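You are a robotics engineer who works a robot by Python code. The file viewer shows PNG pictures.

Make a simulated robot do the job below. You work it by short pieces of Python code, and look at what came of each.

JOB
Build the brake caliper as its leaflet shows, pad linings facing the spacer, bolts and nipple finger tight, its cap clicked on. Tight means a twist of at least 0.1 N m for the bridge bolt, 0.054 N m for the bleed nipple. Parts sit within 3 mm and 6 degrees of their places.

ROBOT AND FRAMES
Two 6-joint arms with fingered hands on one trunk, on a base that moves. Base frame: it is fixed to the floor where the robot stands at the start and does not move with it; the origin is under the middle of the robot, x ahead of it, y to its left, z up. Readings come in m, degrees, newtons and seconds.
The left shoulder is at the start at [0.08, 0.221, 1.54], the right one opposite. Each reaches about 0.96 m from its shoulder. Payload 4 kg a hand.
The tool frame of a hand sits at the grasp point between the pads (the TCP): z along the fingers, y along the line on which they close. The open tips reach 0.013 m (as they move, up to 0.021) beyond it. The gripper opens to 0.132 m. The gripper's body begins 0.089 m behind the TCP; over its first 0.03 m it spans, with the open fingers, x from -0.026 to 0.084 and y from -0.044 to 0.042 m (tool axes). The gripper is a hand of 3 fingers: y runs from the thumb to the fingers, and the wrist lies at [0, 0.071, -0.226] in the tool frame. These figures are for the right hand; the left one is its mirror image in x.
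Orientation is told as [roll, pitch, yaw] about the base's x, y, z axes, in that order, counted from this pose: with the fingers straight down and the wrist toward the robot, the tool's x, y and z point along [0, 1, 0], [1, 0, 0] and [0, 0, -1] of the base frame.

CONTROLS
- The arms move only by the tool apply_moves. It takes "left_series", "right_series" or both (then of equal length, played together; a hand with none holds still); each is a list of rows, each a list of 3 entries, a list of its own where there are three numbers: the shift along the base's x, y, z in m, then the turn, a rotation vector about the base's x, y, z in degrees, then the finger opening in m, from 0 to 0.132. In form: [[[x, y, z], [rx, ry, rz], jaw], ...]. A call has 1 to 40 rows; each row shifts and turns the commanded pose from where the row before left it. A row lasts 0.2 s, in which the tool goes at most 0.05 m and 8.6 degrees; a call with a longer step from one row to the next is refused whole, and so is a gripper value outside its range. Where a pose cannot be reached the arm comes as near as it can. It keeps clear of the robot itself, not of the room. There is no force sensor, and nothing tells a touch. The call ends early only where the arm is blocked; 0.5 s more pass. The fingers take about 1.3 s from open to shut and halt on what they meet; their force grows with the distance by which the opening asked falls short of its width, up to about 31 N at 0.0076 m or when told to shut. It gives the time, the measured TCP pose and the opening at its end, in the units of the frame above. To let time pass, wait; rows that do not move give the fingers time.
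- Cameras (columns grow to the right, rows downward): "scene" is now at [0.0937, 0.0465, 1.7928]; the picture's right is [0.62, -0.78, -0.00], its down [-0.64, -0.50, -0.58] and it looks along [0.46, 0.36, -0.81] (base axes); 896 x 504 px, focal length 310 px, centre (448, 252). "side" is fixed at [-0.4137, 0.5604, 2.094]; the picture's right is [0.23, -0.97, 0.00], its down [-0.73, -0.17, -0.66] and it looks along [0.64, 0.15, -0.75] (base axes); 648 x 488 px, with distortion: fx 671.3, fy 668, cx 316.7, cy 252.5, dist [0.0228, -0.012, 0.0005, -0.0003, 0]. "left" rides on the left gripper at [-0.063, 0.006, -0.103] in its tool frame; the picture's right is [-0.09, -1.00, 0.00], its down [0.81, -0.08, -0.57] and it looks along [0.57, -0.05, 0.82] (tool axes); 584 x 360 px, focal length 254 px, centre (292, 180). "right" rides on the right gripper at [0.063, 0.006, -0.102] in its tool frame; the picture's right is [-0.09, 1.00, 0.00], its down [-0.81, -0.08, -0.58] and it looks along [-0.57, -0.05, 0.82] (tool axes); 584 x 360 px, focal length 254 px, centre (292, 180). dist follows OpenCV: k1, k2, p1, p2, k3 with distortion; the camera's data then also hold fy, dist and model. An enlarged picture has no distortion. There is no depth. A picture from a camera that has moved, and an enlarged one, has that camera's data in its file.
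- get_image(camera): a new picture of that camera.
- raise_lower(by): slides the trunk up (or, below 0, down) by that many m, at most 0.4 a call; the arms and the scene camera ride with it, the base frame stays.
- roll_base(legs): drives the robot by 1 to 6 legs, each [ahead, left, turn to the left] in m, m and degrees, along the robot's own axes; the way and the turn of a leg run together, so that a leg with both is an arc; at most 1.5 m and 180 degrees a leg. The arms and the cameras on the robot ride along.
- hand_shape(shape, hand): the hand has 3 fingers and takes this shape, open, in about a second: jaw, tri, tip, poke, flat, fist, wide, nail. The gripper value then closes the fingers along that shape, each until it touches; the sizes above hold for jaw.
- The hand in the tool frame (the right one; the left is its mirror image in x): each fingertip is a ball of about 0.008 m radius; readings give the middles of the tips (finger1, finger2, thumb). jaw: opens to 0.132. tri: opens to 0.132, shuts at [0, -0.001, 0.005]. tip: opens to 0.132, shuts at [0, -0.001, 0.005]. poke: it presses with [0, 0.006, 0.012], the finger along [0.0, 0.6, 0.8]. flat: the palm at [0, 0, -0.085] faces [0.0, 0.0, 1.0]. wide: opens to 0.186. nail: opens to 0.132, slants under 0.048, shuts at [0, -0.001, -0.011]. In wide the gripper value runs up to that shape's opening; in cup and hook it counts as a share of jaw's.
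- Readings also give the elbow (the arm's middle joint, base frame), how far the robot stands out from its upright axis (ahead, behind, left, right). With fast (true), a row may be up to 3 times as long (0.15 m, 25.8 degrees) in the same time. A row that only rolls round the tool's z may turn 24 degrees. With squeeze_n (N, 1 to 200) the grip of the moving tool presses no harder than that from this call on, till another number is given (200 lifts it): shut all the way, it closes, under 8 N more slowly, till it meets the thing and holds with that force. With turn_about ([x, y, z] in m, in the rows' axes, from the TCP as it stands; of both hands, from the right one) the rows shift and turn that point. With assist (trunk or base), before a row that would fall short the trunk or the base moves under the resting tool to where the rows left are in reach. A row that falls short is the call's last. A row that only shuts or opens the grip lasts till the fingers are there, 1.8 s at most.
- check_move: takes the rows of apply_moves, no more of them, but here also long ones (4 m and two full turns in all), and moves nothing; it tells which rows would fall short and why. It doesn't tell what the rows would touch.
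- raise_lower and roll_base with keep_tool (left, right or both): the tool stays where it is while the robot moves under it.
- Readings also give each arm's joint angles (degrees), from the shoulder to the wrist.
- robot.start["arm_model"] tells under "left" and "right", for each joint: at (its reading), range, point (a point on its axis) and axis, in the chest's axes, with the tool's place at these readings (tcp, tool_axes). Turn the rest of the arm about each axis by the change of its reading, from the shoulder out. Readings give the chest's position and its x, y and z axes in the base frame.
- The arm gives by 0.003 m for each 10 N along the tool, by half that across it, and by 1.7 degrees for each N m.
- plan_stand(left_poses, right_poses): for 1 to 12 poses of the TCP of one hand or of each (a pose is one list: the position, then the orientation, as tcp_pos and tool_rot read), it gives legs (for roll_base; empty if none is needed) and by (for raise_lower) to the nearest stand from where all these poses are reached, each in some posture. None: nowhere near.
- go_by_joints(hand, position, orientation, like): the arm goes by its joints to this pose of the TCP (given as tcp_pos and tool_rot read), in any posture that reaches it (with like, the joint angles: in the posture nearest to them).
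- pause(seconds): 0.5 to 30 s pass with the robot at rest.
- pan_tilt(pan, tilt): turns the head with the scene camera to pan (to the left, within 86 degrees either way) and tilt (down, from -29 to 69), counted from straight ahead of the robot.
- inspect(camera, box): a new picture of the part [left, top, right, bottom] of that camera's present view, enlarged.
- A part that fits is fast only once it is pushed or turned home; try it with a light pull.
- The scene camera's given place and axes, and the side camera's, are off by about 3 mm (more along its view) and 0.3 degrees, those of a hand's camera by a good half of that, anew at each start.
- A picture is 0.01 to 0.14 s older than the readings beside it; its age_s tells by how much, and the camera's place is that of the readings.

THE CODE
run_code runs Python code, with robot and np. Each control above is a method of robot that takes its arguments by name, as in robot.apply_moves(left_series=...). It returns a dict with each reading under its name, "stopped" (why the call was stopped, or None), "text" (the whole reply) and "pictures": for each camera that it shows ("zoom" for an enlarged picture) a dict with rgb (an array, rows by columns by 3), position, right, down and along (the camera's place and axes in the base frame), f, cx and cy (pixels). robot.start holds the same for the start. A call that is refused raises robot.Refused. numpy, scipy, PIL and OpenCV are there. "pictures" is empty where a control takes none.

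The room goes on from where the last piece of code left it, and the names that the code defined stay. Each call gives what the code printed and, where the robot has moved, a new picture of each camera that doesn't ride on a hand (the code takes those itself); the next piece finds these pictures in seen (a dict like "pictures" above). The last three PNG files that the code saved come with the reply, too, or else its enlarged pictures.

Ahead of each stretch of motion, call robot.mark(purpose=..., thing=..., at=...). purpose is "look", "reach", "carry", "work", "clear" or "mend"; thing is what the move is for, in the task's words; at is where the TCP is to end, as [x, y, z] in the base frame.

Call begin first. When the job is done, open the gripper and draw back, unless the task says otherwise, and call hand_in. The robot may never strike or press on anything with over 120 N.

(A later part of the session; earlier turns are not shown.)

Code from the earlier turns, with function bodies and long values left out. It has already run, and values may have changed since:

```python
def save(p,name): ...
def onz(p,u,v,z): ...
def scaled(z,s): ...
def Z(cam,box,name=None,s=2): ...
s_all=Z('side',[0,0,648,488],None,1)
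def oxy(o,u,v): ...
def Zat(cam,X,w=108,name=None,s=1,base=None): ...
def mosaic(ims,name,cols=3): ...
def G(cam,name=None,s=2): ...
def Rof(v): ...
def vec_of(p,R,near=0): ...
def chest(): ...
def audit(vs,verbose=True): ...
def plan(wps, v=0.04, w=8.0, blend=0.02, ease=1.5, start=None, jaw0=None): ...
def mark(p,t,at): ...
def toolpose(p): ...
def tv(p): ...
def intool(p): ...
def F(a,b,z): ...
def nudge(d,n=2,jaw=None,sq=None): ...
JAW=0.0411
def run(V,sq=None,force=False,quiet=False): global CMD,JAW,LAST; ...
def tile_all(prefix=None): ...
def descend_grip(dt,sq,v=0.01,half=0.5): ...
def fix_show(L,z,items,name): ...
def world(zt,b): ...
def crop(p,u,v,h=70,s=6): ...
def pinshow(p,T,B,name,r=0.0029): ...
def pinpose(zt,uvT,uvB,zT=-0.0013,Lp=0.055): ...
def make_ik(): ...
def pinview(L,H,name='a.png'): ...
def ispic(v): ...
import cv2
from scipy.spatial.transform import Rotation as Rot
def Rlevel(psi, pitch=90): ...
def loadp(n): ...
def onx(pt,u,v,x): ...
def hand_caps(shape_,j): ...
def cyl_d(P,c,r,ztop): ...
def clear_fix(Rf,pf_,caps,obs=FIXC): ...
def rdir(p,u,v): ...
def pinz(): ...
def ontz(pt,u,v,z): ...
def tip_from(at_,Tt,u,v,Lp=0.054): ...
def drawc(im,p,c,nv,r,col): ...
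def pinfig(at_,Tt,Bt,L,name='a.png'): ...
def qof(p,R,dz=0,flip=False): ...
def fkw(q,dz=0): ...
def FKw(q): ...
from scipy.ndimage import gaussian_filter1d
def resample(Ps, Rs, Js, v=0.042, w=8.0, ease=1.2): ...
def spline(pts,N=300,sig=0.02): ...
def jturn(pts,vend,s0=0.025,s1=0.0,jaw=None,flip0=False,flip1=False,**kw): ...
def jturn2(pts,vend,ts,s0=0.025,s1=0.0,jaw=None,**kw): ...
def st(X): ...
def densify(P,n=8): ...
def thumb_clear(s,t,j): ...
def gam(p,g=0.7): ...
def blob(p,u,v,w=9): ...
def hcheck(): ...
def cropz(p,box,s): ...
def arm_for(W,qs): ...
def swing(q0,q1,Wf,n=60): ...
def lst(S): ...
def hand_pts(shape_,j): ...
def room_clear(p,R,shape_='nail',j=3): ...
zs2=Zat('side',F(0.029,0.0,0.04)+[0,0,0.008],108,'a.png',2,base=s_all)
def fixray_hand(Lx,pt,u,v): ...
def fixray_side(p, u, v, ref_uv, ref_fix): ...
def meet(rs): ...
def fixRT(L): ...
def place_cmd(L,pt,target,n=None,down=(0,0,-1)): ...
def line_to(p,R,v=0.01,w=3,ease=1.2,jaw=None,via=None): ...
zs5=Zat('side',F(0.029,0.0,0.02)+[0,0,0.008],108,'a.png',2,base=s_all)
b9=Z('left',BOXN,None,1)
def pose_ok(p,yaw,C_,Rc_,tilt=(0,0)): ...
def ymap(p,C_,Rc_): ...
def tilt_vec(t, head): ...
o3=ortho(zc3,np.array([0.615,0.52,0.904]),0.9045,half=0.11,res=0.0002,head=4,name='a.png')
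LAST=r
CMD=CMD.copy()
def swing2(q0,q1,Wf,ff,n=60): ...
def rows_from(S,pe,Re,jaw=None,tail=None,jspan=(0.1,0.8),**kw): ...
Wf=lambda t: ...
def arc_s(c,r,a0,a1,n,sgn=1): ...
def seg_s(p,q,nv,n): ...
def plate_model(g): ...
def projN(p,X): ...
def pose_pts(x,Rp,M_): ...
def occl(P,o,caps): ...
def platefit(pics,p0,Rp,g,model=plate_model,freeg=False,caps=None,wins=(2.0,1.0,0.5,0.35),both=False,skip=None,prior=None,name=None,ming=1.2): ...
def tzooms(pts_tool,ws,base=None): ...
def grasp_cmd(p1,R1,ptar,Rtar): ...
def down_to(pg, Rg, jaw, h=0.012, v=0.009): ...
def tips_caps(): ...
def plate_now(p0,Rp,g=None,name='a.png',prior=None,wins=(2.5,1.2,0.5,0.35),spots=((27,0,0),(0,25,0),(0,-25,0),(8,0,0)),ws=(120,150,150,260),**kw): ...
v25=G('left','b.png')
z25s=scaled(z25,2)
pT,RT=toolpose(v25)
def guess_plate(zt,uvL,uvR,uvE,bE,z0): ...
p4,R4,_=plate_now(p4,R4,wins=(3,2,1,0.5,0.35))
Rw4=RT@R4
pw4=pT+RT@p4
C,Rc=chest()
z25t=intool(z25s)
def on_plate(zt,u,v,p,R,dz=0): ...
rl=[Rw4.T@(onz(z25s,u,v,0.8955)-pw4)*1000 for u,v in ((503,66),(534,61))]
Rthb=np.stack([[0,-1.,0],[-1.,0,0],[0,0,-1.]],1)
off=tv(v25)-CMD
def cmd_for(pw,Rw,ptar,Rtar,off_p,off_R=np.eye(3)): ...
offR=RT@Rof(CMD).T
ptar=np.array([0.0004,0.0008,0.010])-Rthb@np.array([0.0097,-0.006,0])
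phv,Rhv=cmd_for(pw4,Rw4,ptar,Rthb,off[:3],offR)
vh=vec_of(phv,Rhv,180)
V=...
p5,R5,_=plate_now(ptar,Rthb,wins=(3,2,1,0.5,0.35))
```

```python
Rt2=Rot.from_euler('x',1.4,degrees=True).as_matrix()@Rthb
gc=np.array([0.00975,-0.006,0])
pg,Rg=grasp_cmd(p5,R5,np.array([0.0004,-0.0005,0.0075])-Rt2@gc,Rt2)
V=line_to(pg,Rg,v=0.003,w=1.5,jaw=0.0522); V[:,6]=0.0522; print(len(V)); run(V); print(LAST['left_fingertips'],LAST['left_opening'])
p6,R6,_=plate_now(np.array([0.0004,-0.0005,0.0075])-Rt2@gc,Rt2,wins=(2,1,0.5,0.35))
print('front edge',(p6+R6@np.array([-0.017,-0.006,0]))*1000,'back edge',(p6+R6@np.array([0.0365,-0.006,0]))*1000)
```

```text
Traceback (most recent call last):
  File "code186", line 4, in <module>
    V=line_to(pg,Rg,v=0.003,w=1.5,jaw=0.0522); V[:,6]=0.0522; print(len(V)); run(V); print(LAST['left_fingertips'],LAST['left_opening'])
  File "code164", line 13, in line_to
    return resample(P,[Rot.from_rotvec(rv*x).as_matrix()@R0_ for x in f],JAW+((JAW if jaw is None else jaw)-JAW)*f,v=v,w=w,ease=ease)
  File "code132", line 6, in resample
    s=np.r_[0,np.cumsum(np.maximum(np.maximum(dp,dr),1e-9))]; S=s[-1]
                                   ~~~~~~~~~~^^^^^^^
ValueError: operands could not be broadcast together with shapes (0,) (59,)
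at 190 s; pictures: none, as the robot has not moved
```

```python
def spline(pts,N=300,sig=0.02):
    pts=np.asarray(pts,float); s=np.r_[0,np.cumsum(np.linalg.norm(np.diff(pts,axis=0),axis=1)+1e-9)]
    t=np.linspace(0,s[-1],N); D=np.stack([np.interp(t,s,pts[:,k]) for k in range(3)],1)
    if len(pts)==2: return D,t
    sg=min(sig/2/(s[-1]/N),(N-3)/4.2); pad=int(4*sg)+1
    E=np.vstack([2*D[0]-D[pad:0:-1],D,2*D[-1]-D[-2:-pad-2:-1]]); return gaussian_filter1d(E,sg,axis=0)[pad:-pad],t
V=line_to(pg,Rg,v=0.003,w=1.5,jaw=0.0522); V[:,6]=0.0522; print(len(V)); run(V); print(LAST['left_fingertips'],LAST['left_opening'])
p6,R6,_=plate_now(np.array([0.0004,-0.0005,0.0075])-Rt2@gc,Rt2,wins=(2,1,0.5,0.35))
print('front edge',(p6+R6@np.array([-0.017,-0.006,0]))*1000,'back edge',(p6+R6@np.array([0.0365,-0.006,0]))*1000)
```

```text
3
t 190.6 stop None | tcp [0.6577 0.5111 0.9041] tilt [-9.08 -1.8 ] yaw 180.56 | meas-cmd mm [-3.9  0.3  0.9] [-0.11 -0.34 -0.23] | open 0.0521 trunk 1.5296
[[-0.0122, 0.034, -0.0078], [0.0116, 0.0343, -0.0078], [0.0002, -0.0357, -0.0085]] 0.0521
plate at [-5.96  8.95  7.2 ] a [-0.0011 -0.9997 -0.0228] up [-0.004   0.0228 -0.9997] n 305 med 0.026 g [17.   25.    0.    3.55  7.5 ]
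front edge [ 0.0614 25.9365  7.562 ] back edge [  0.0028 -27.5496   6.3431]
at 191 s; pictures: scene, side, a.png
```

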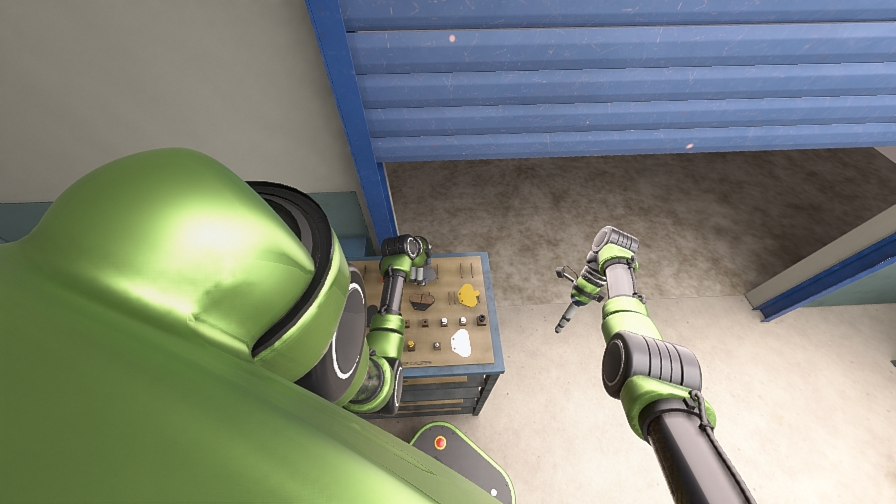

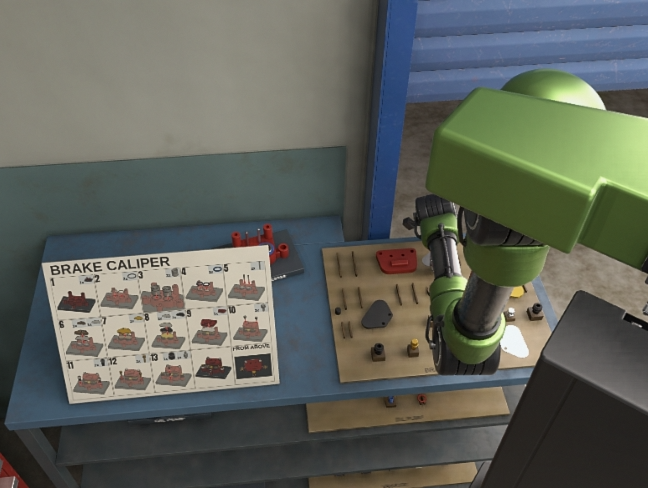

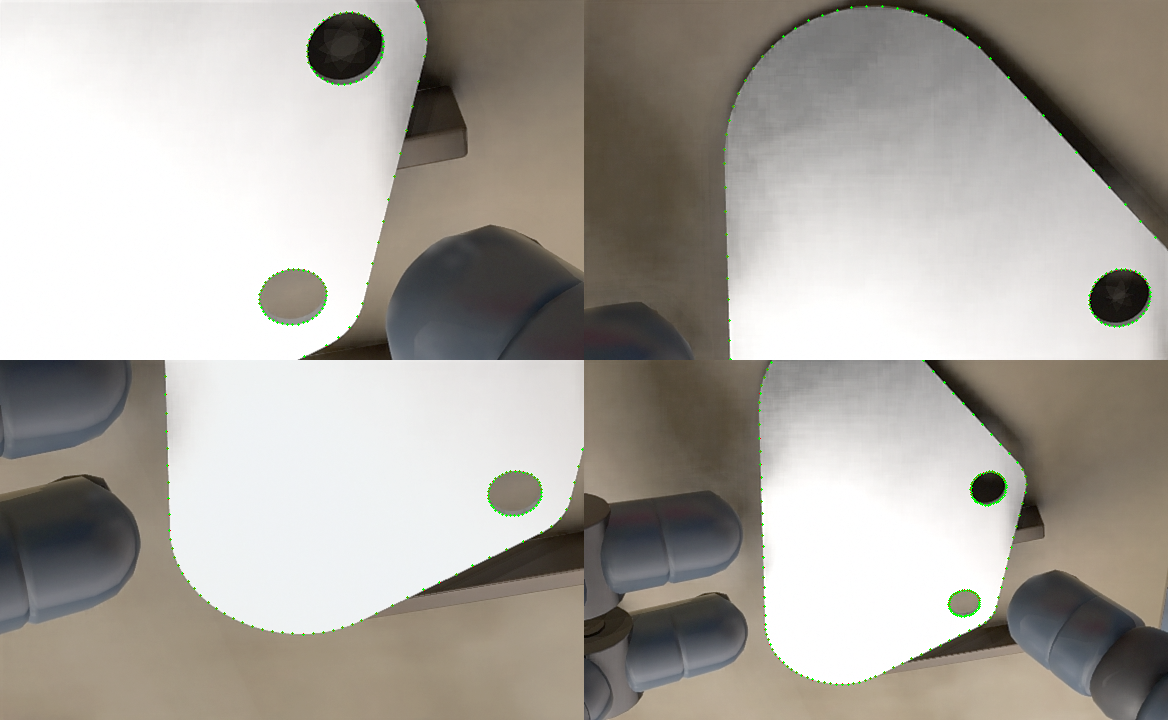

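```python
Rc_=Rof(CMD)
def rows_tool(steps):
    Rc_=Rof(CMD); return np.array([np.r_[CMD[:3]+Rc_@(np.array(s[:3])/1000),CMD[3:],s[3]] for s in steps])
V=rows_tool([(0,-0.4,2.5,JAW),(0,-0.5,5.5,JAW),(0,-0.5,8.0,JAW),(0,-0.5,8.9,0.050),(0,-0.5,9.7,0.047),(0,-0.5,10.3,0.044),(0,-0.5,10.4,0.041),(0,-0.5,10.4,0.037),(0,-0.5,10.4,0.032)])
run(V,sq=8); print(LAST['left_fingertips'],LAST['left_opening'])
p7,R7,_=plate_now(p6+[0,0.001,-0.0104],R6,wins=(2.5,1.2,0.5,0.35))
print('front edge',(p7+R7@np.array([-0.017,-0.006,0]))*1000,'back edge',(p7+R7@np.array([0.0365,-0.006,0]))*1000)
```

```text
t 193.9 stop None | tcp [0.6597 0.511  0.8942] tilt [-9.08 -1.7 ] yaw 180.57 | meas-cmd mm [-2.7  1.8  1.3] [-0.11 -0.24 -0.22] | open 0.0315 trunk 1.5291
[[-0.013, 0.0232, -0.0114], [0.0124, 0.0227, -0.0114], [0.0002, -0.0233, -0.0121]] 0.0315
plate at [-6.53 10.58 -1.98] a [ 0.0107 -0.9973 -0.0727] up [-0.001   0.0727 -0.9974] n 84 med 0.114 g [17.   25.    0.    3.55  7.5 ]
front edge [-0.7139 27.5971 -0.7426] back edge [ -0.1429 -25.7584  -4.63  ]
at 194 s; pictures: scene, side, a.png
```

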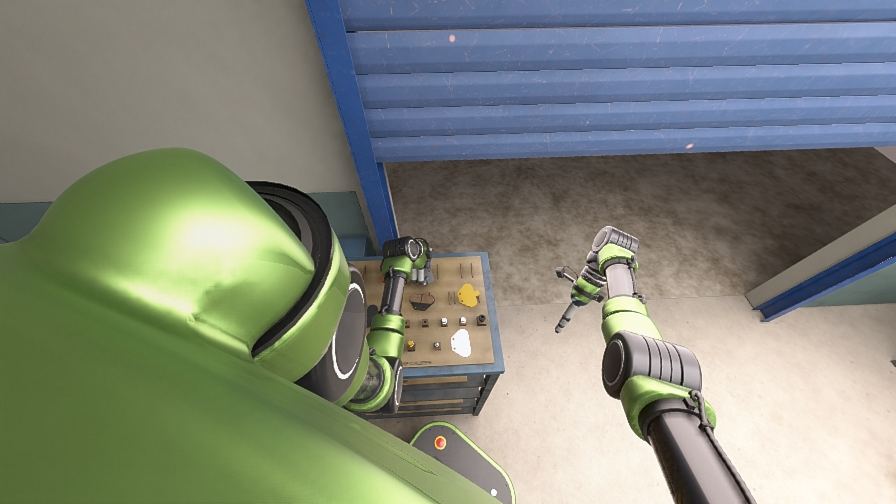

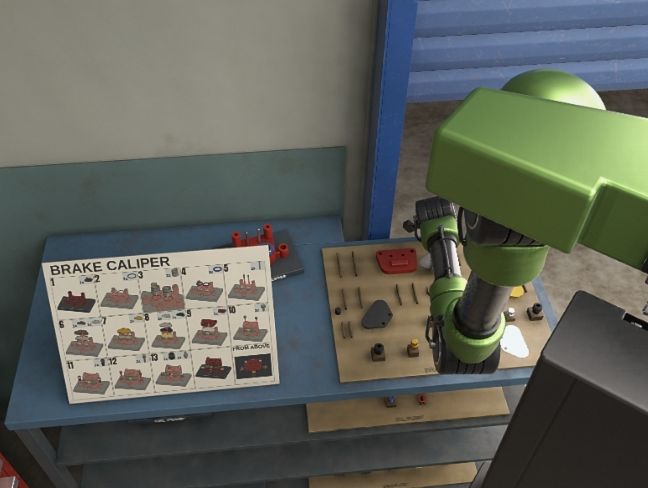

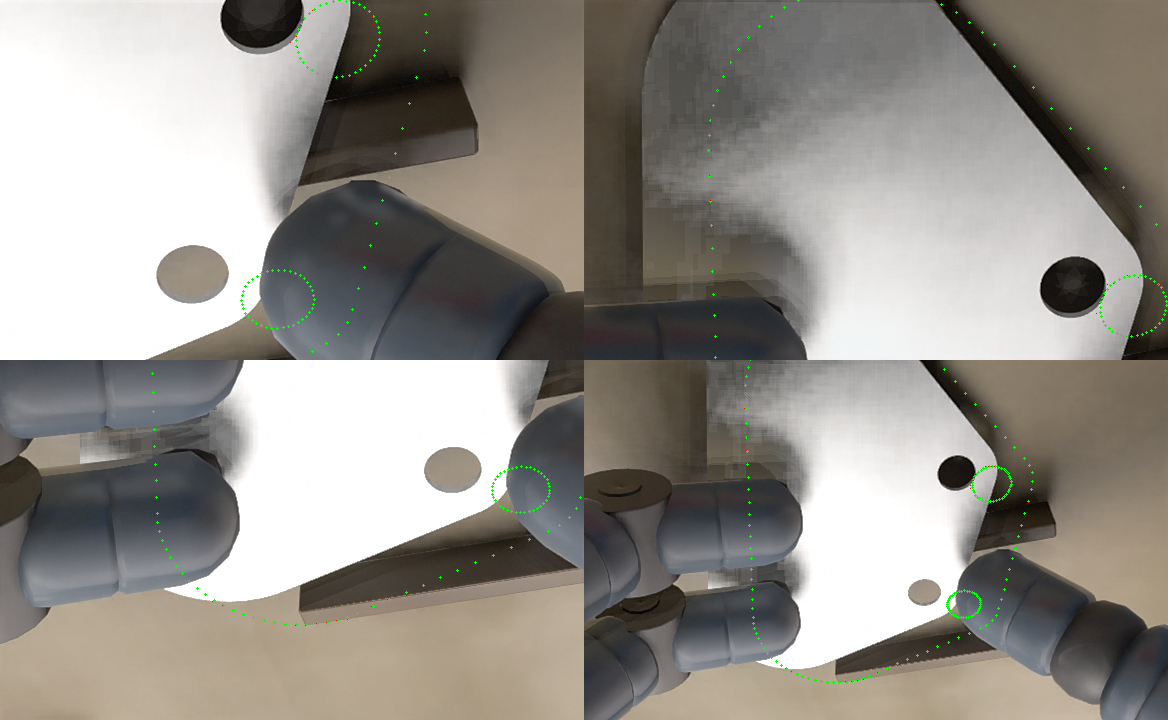

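```python
v27=G('left','b.png')
p7,R7,_=plate_now(p6+[0,0.0095,-0.008],R6,wins=(3,2.5,1.2,0.5,0.35))
print('front edge',(p7+R7@np.array([-0.017,-0.006,0]))*1000,'back edge',(p7+R7@np.array([0.0365,-0.006,0]))*1000)
pT,RT=toolpose(v27); Rw7=RT@R7; pw7=pT+RT@p7
print('world',pw7,'heading',np.degrees(np.arctan2(Rw7[1,0],Rw7[0,0])),'up',Rw7[:,2])
for nm,ab in (('left end',(0,42)),('right end',(0,-42)),('front L',(-17,25)),('front R',(-17,-25)),('back L',(36.5,14)),('back R',(36.5,-14)),('front mid',(-17,0))): print(nm,round(((pw7+Rw7@np.r_[ab,0]/1000)[2]-0.8875)*1000,1),end='; ')
for ft in LAST['left_fingertips']: print('\ntip in plate frame',np.round(R7.T@(np.array(ft)+[0.0004,0.0013,0]-p7)*1000,1))
```

```text
plate at [-9.75 18.24 -2.45] a [ 0.0795 -0.9967 -0.0165] up [ 0.0145  0.0177 -0.9997] n 203 med 0.029 g [17.   25.    0.    3.55  7.5 ]
front edge [-5.1173 35.6566 -2.0728] back edge [ -0.8645 -17.6668  -2.9557]
world [0.6407 0.5204 0.8939] heading -3.628833563806007 up [-0.0467  0.1405  0.989 ]
left end 0.6; right end 12.1; front L 2.0; front R 8.9; back L 6.5; back R 10.3; front mid 5.4; 
tip in plate frame [-6.3  2.5  9. ]

tip in plate frame [ -3.8 -22.8   9.4]

tip in plate frame [41.1 -7.   9.1]
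at 194 s; pictures: b.png, a.png
```

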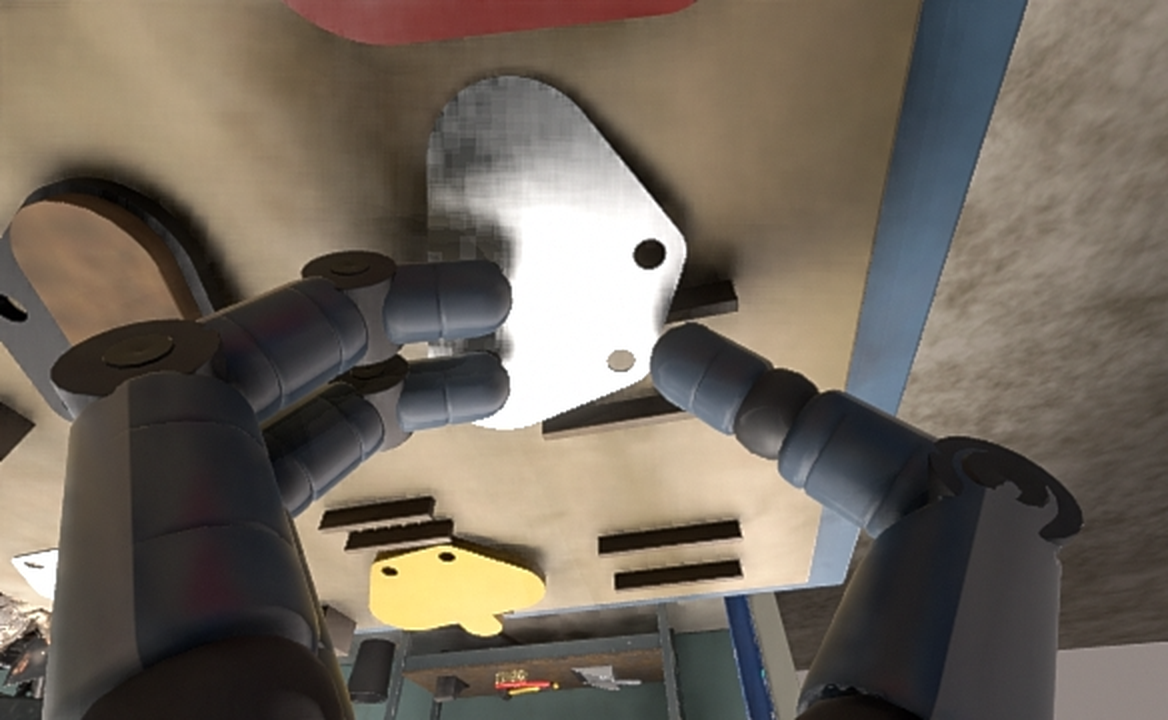

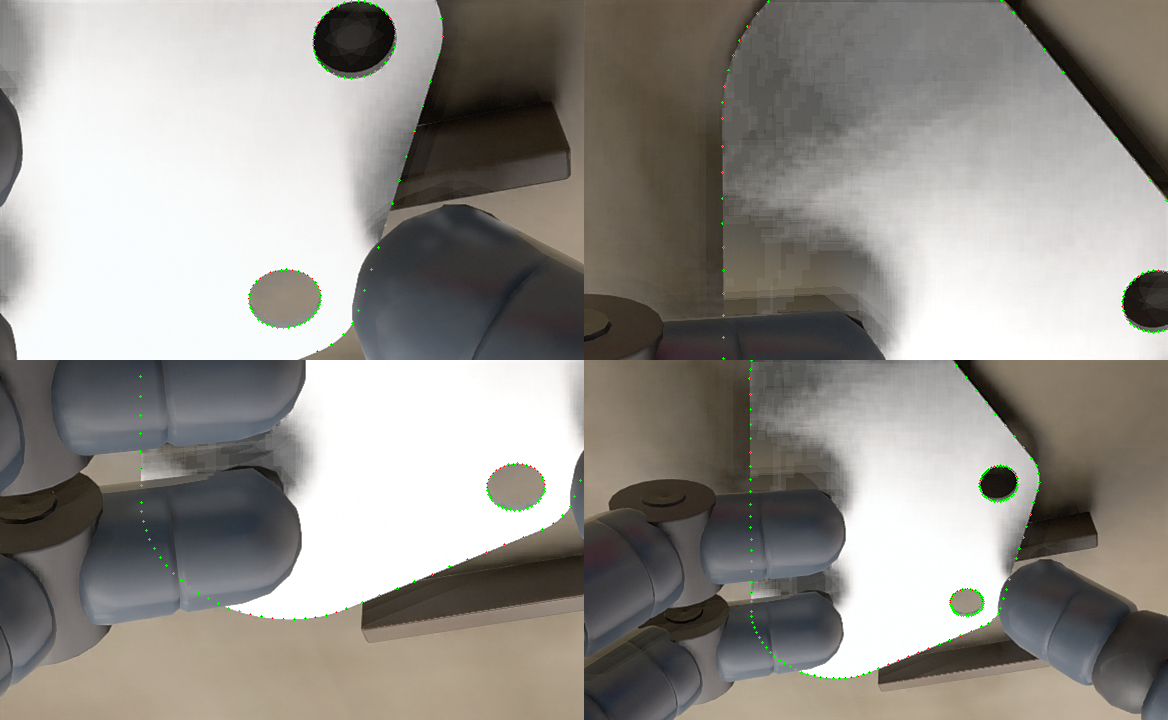

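```python
def cz(p,box,s,g=0.6):
    l,t,r,b=box; return cv2.resize(gam(p,g)['rgb'][t:b,l:r],None,fx=s,fy=s,interpolation=cv2.INTER_LANCZOS4)
mosaic([cz(zs2,(510,270,690,550),3.5),cz(zs5,(520,350,700,630),3.5)],'a.png',cols=2)
# the right hand (jaw, open) from the scene camera
pr=np.array(LAST['right_tcp_pos']); zr=Zat('scene',pr+[0,0,0.02],100,None,1.5); save(gam(zr),'b.png')
zr2=Z('right',[90,130,230,216],None,1); zr3=Z('right',[390,80,530,166],None,1); mosaic([gam(scaled(zr2,1.5))['rgb'],gam(scaled(zr3,1.5))['rgb']],'c.png',cols=2)
```

```text
at 194 s; pictures: a.png, b.png, c.png
```

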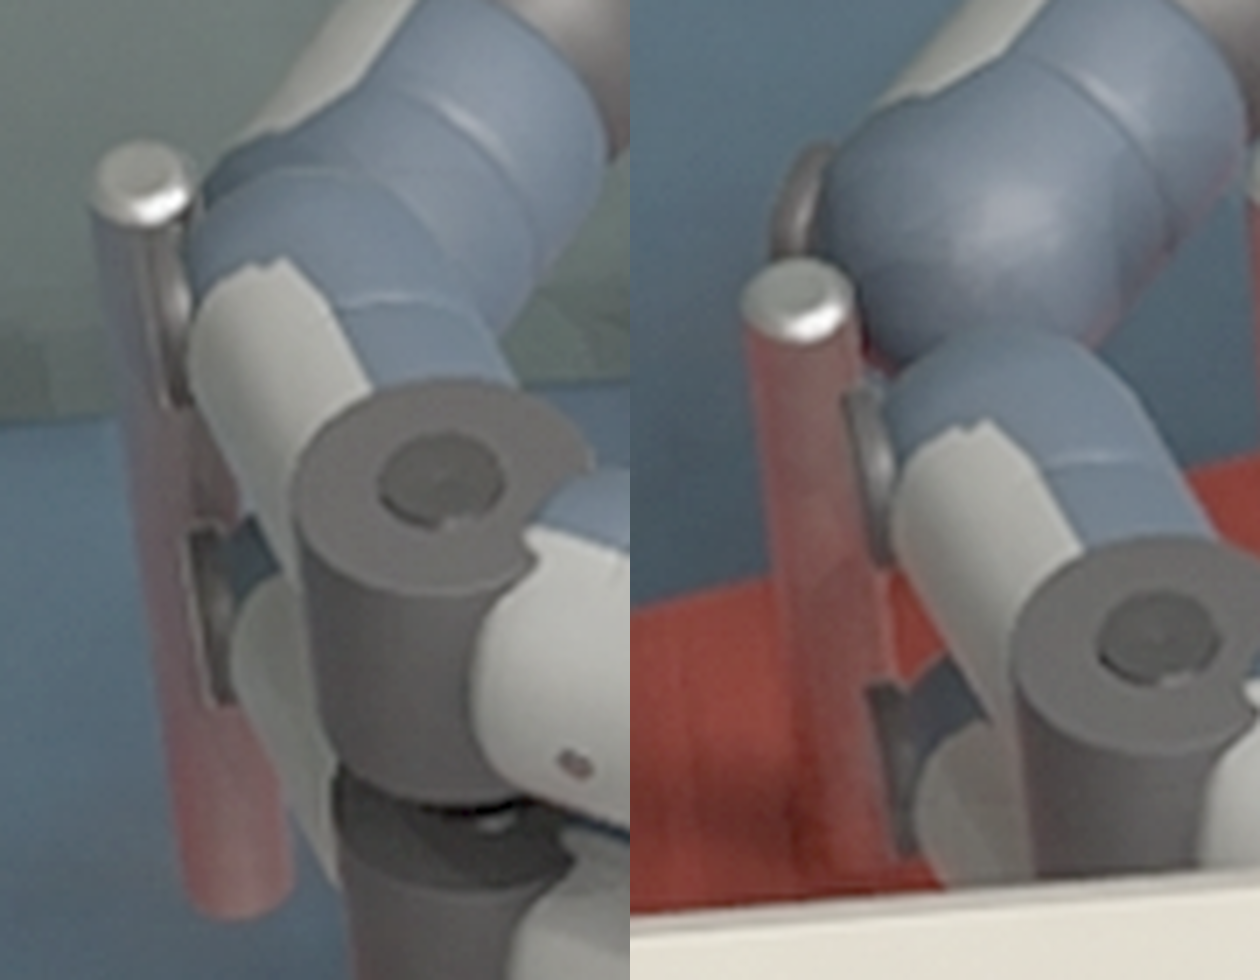

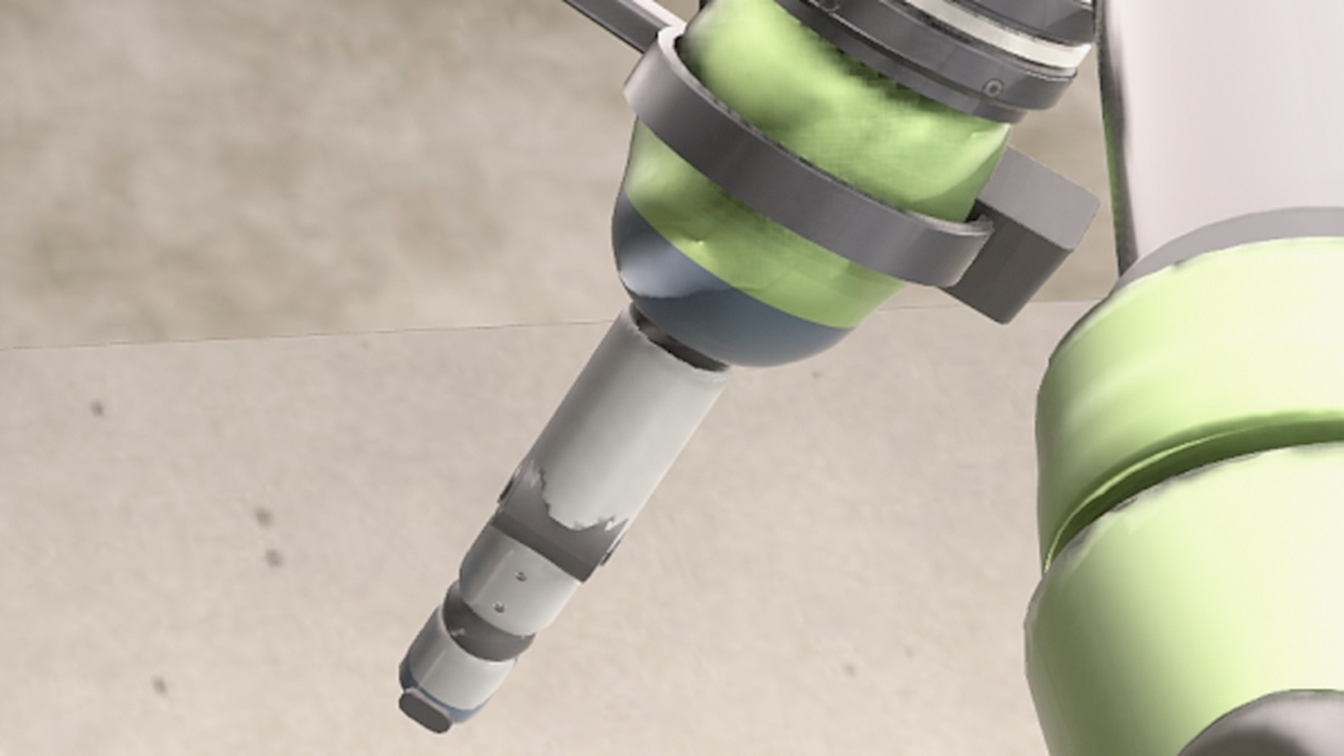

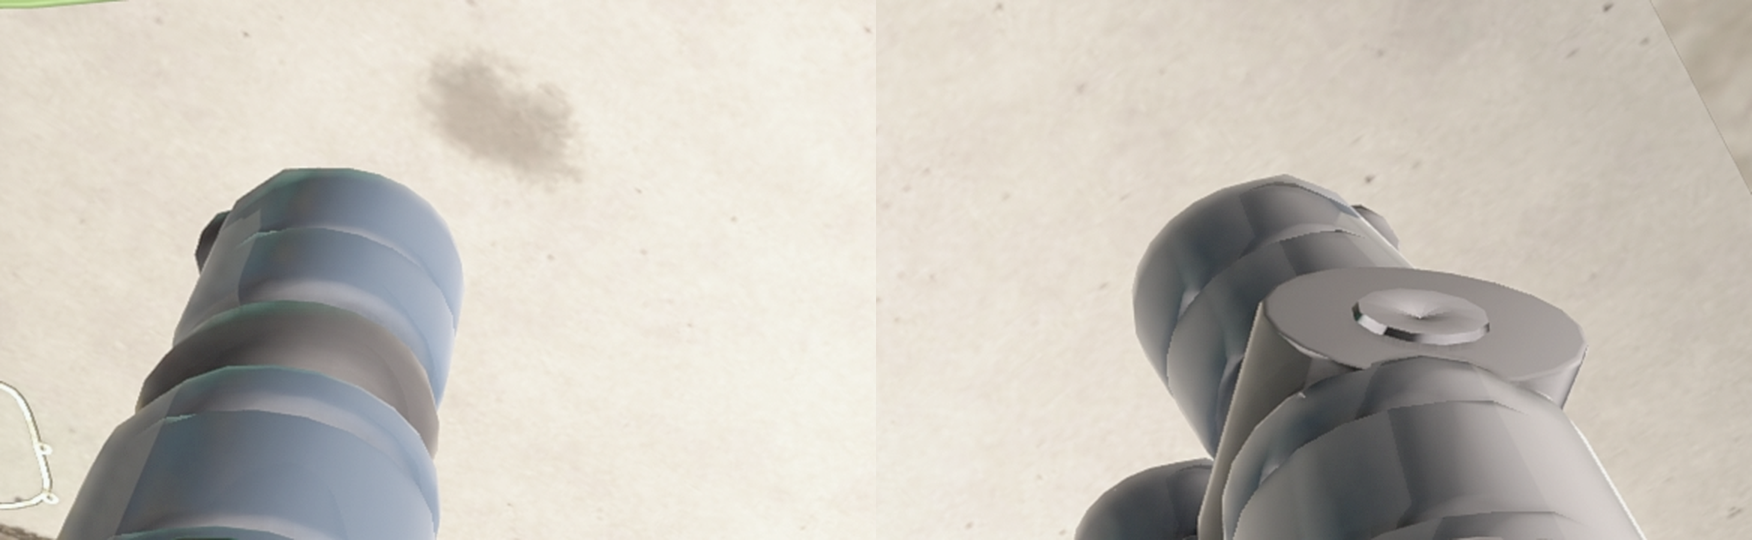

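```python
b9t=intool(scaled(b9,2)); anc=onx(b9t,596,126,-0.0115)/1000; print('pin top in tool',anc*1000)
_,R9=toolpose(b9) if False else (None,Rof(np.array([0,0,0,82.06,37.92,204.5])))
D=np.linalg.norm(F(0.029,0.014,0.043)+[0,0,0.008]-zs5['position']); o9=anc-R9.T@rdir(zs5,567.7,434.9)*D
def side_tool(uc,vc,x):
    d=R9.T@rdir(zs5,520+(uc-630)/3.5,350+vc/3.5); return np.round((o9+d*(x-o9[0])/d[0])*1000,1)
print('f1 nail corners',side_tool(843,395,-0.0175),side_tool(873,565,-0.0065))
print('f2 nail corners',side_tool(866,688,0.0065),side_tool(897,850,0.0175))
print('thumb nail outer',side_tool(775,250,-0.002),side_tool(780,200,-0.0055),side_tool(815,147,-0.0055))
print('thumb ball left edge',side_tool(820,225,0.0),'f1 shell',side_tool(892,510,-0.012))
print(R9.T@rdir(zs5,567.7,434.9))
```

```text
pin top in tool [-11.5     -1.2729  -1.4782]
f1 nail corners [-17.5  12.2  -2.7] [-6.5 14.6 -3.2]
f2 nail corners [ 6.5 11.4 -2.3] [17.5 13.5 -3. ]
thumb nail outer [ -2.  -14.1  -1.3] [ -5.5 -14.5  -1.8] [ -5.5 -18.1  -4.2]
thumb ball left edge [  0.  -17.5  -4. ] f1 shell [-12.   15.9  -4.4]
[ 0.7218 -0.6911 -0.0375]
at 194 s; pictures: none, as the robot has not moved
```

```python
def wpl(X): return np.round(Rw7.T@(np.asarray(X)-pw7)*1000,1)
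for nm,uv,dz in (('rail A1',(655,707),-0.001),('rail A2',(738,686),-0.001),('padA front R',(790,727),0.006),('padA front mid',(640,745),0.006),('padA front L',(520,760),0.006)):
    X=oxy(o3,*uv); X=np.array([X[0],X[1],0.8965+dz]); print(nm,wpl(X))
v27s=scaled(v27,2)
print('rail',[wpl(onz(v27s,u,v,0.8955)).tolist() for u,v in ((668,322),(738,308),(670,312),(737,297))])
```

```text
rail A1 [-53.8 -27.4   0.9]
rail A2 [-47.5 -43.1  -1.6]
padA front R [-53.8 -55.4   4.1]
padA front mid [-61.4 -26.5   8.5]
padA front L [-67.5  -3.4  12.1]
rail [[37.3, -1.6, -0.7], [51.7, 4.8, -0.6], [36.9, 1.3, -0.3], [50.3, 7.7, -0.1]]
at 194 s; pictures: none, as the robot has not moved
```

```python
Rt2=Rot.from_euler('x',-0.4,degrees=True).as_matrix()@Rthb
gc=np.array([0.00975,-0.0085,0]); pt_=np.array([0.0004,0.0,0.0055])-Rt2@gc
pg,Rg=grasp_cmd(p7,R7,pt_,Rt2); print((pg-CMD[:3])*1000)
up_=-Rof(CMD)[:,2]
V=line_to(pg,Rg,v=0.005,w=2.5,via=[CMD[:3]+up_*0.006]); V[:,6]=[JAW]+[0.052]*(len(V)-1); print(len(V)); run(V); print(LAST['left_fingertips'],LAST['left_opening'])
p8,R8,_=plate_now(pt_,Rt2,wins=(2,1,0.5,0.35))
print('front edge',(p8+R8@np.array([-0.017,-0.0085,0]))*1000,'back edge',(p8+R8@np.array([0.0365,-0.0085,0]))*1000)
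```

```text
[-9.5048  1.9092  7.5353]
5
t 195.4 stop None | tcp [0.6501 0.5098 0.9013] tilt [-8.27 -2.82] yaw 176.57 | meas-cmd mm [-2.8 -1.3  0.8] [-0.12  0.04  0.21] | open 0.0524 trunk 1.529
[[-0.0118, 0.0335, -0.0089], [0.0121, 0.0344, -0.0084], [-0.0006, -0.0355, -0.0094]] 0.0524
plate at [-8.99  9.84  4.79] a [ 0.0093 -1.      0.0029] up [ 0.0006 -0.0029 -1.    ] n 294 med 0.026 g [17.   25.    0.    3.55  7.5 ]
front edge [-0.6449 26.9139  4.7421] back edge [ -0.1484 -26.5836   4.8956]
at 195 s; pictures: scene, side, a.png
```

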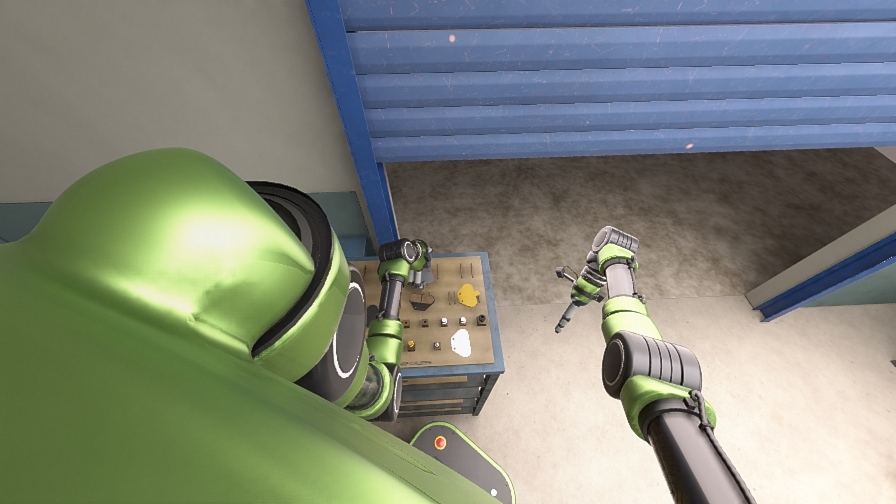

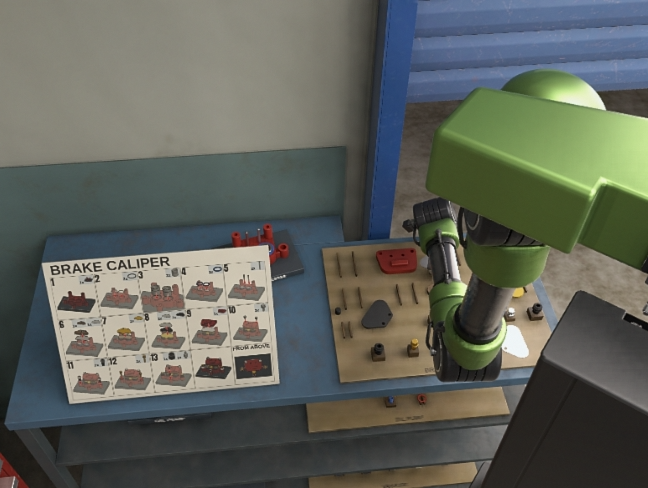

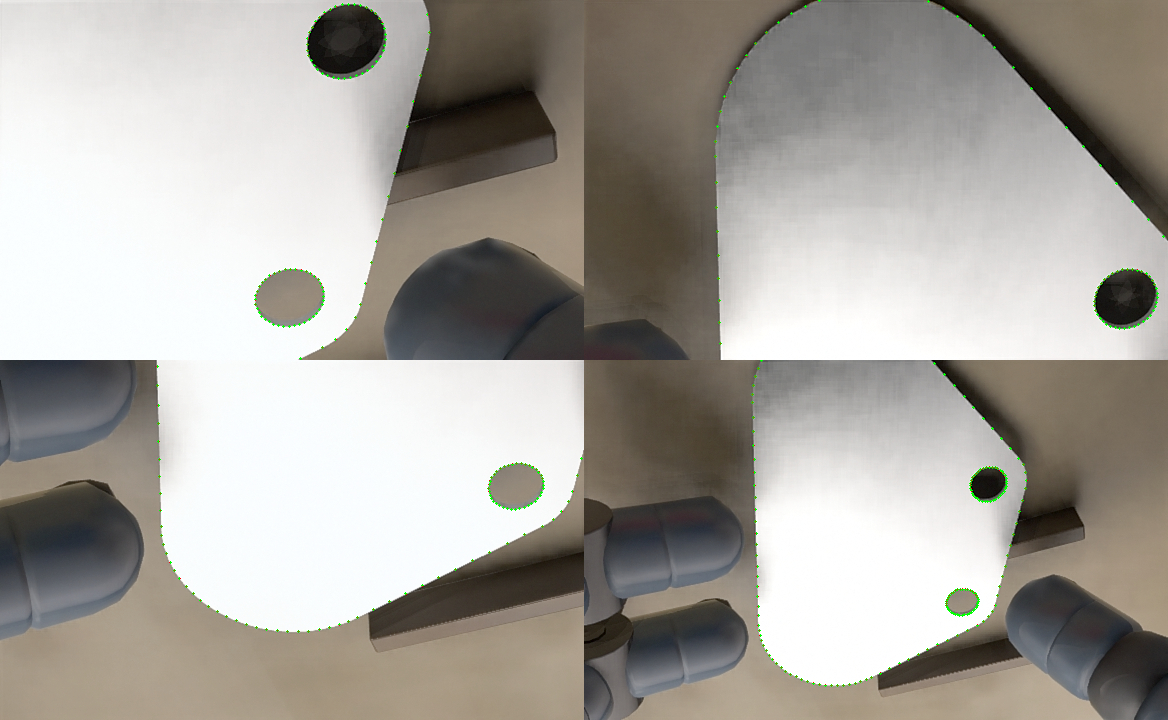

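```python
V=rows_tool([(-0.3,0.2,3,JAW),(-0.3,0.2,6.3,JAW),(-0.3,0.2,8.3,JAW),(-0.3,0.2,9.2,0.048),(-0.3,0.2,9.4,0.044),(-0.3,0.2,9.4,0.040),(-0.3,0.2,9.4,0.032)])
run(V,sq=8); print(LAST['left_fingertips'],LAST['left_opening'])
p9,R9_,_=plate_now(p8+[0,0.0,-0.0094],R8,wins=(2.5,1.2,0.5,0.35))
def edges_(p,R,b=-0.0085):
    print('front edge',np.round((p+R@np.array([-0.017,b,0]))*1000,2),'back edge',np.round((p+R@np.array([0.0365,b,0]))*1000,2))
    print('tips in plate frame',[np.round(R.T@(np.array(ft)+[0.0004,0.0013,0]-p)*1000,1).tolist() for ft in LAST['left_fingertips']])
edges_(p9,R9_)
```

```text
t 198.3 stop None | tcp [0.6501 0.5104 0.8931] tilt [-8.19 -2.9 ] yaw 176.36 | meas-cmd mm [-3.1  0.3  2. ] [-0.04 -0.04  0.  ] | open 0.0399 trunk 1.5282
[[-0.012, 0.0274, -0.0111], [0.0119, 0.0267, -0.0115], [0.0003, -0.0292, -0.0122]] 0.0399
plate at [-9.11  7.49 -4.  ] a [-0.0059 -1.      0.0071] up [ 0.007  -0.0071 -1.    ] n 168 med 0.023 g [17.   25.    0.    3.55  7.5 ]
front edge [-0.51 24.44 -4.06] back edge [ -0.82 -29.06  -3.68]
tips in plate frame [[-21.2, 2.7, 6.9], [-20.7, -21.2, 7.5], [35.3, -10.0, 8.5]]
at 198 s; pictures: scene, side, a.png
```

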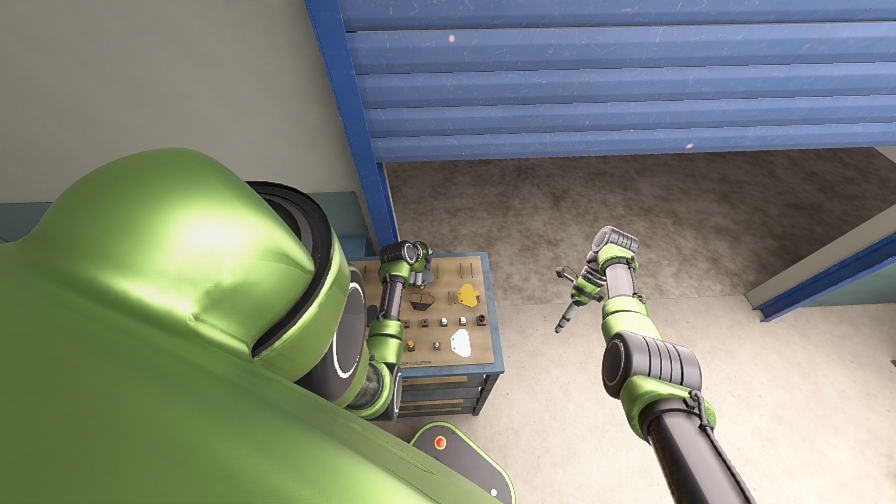

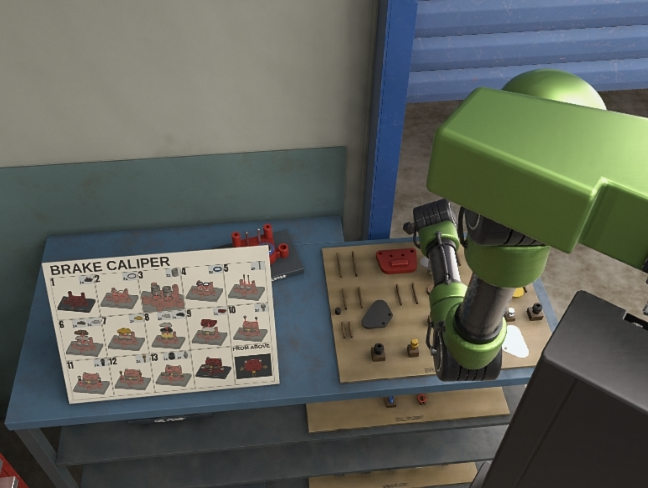

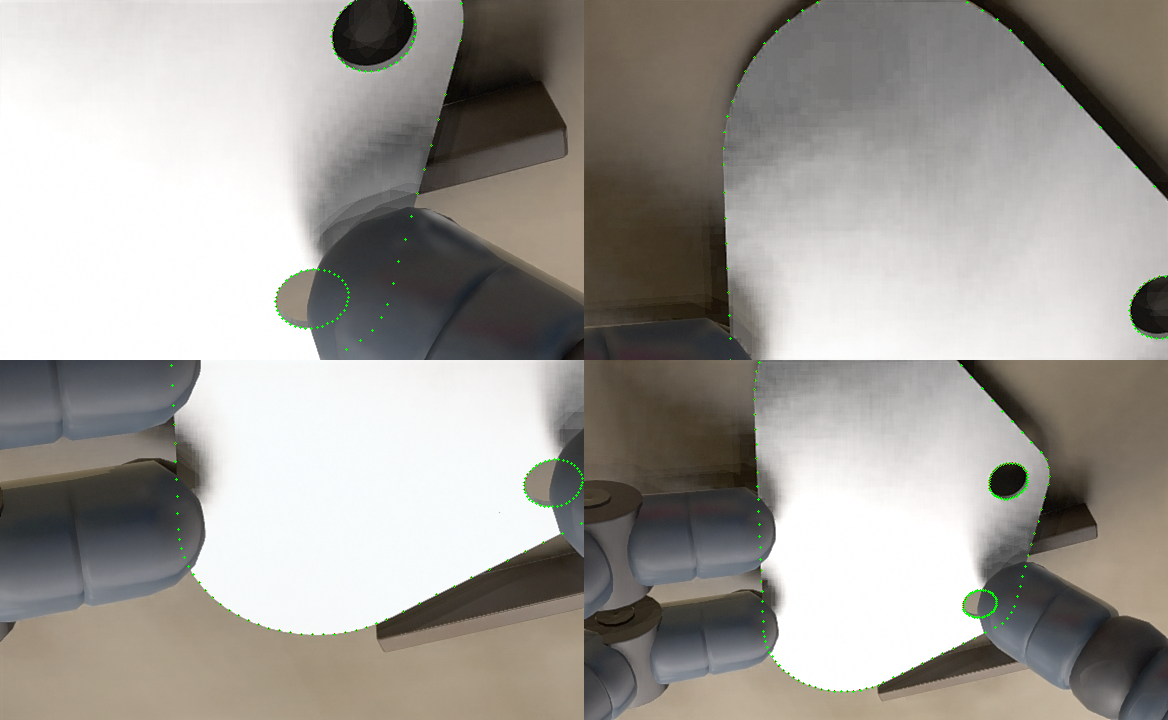

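```python
nudge([0,0,0.009],n=4); print(LAST['left_fingertips'],LAST['left_opening'])
p10,R10,_=plate_now(p9,R9_,wins=(2.5,1.2,0.5,0.35)); edges_(p10,R10)
zr1=Zat('side',np.array([0.559,0.706,0.9]),108,'b.png',2,base=s_all)
```

```text
t 199.5 stop None | tcp [0.651  0.5118 0.9016] tilt [-8.17 -2.83] yaw 176.57 | meas-cmd mm [-2.2  1.7  1.5] [-0.02  0.04  0.21] | open 0.0383 trunk 1.5293
[[-0.012, 0.0274, -0.0111], [0.0119, 0.0267, -0.0115], [0.0001, -0.0278, -0.0116]] 0.0383
plate at [-9.23  7.77 -3.62] a [-0.0019 -1.     -0.0022] up [-0.0042  0.0022 -1.    ] n 171 med 0.023 g [17.   25.    0.    3.55  7.5 ]
front edge [-0.7  24.75 -3.62] back edge [ -0.8  -28.75  -3.74]
tips in plate frame [[-20.9, 2.4, 7.5], [-20.3, -21.5, 7.8], [34.3, -9.8, 7.9]]
at 200 s; pictures: scene, side, a.png, b.png
```

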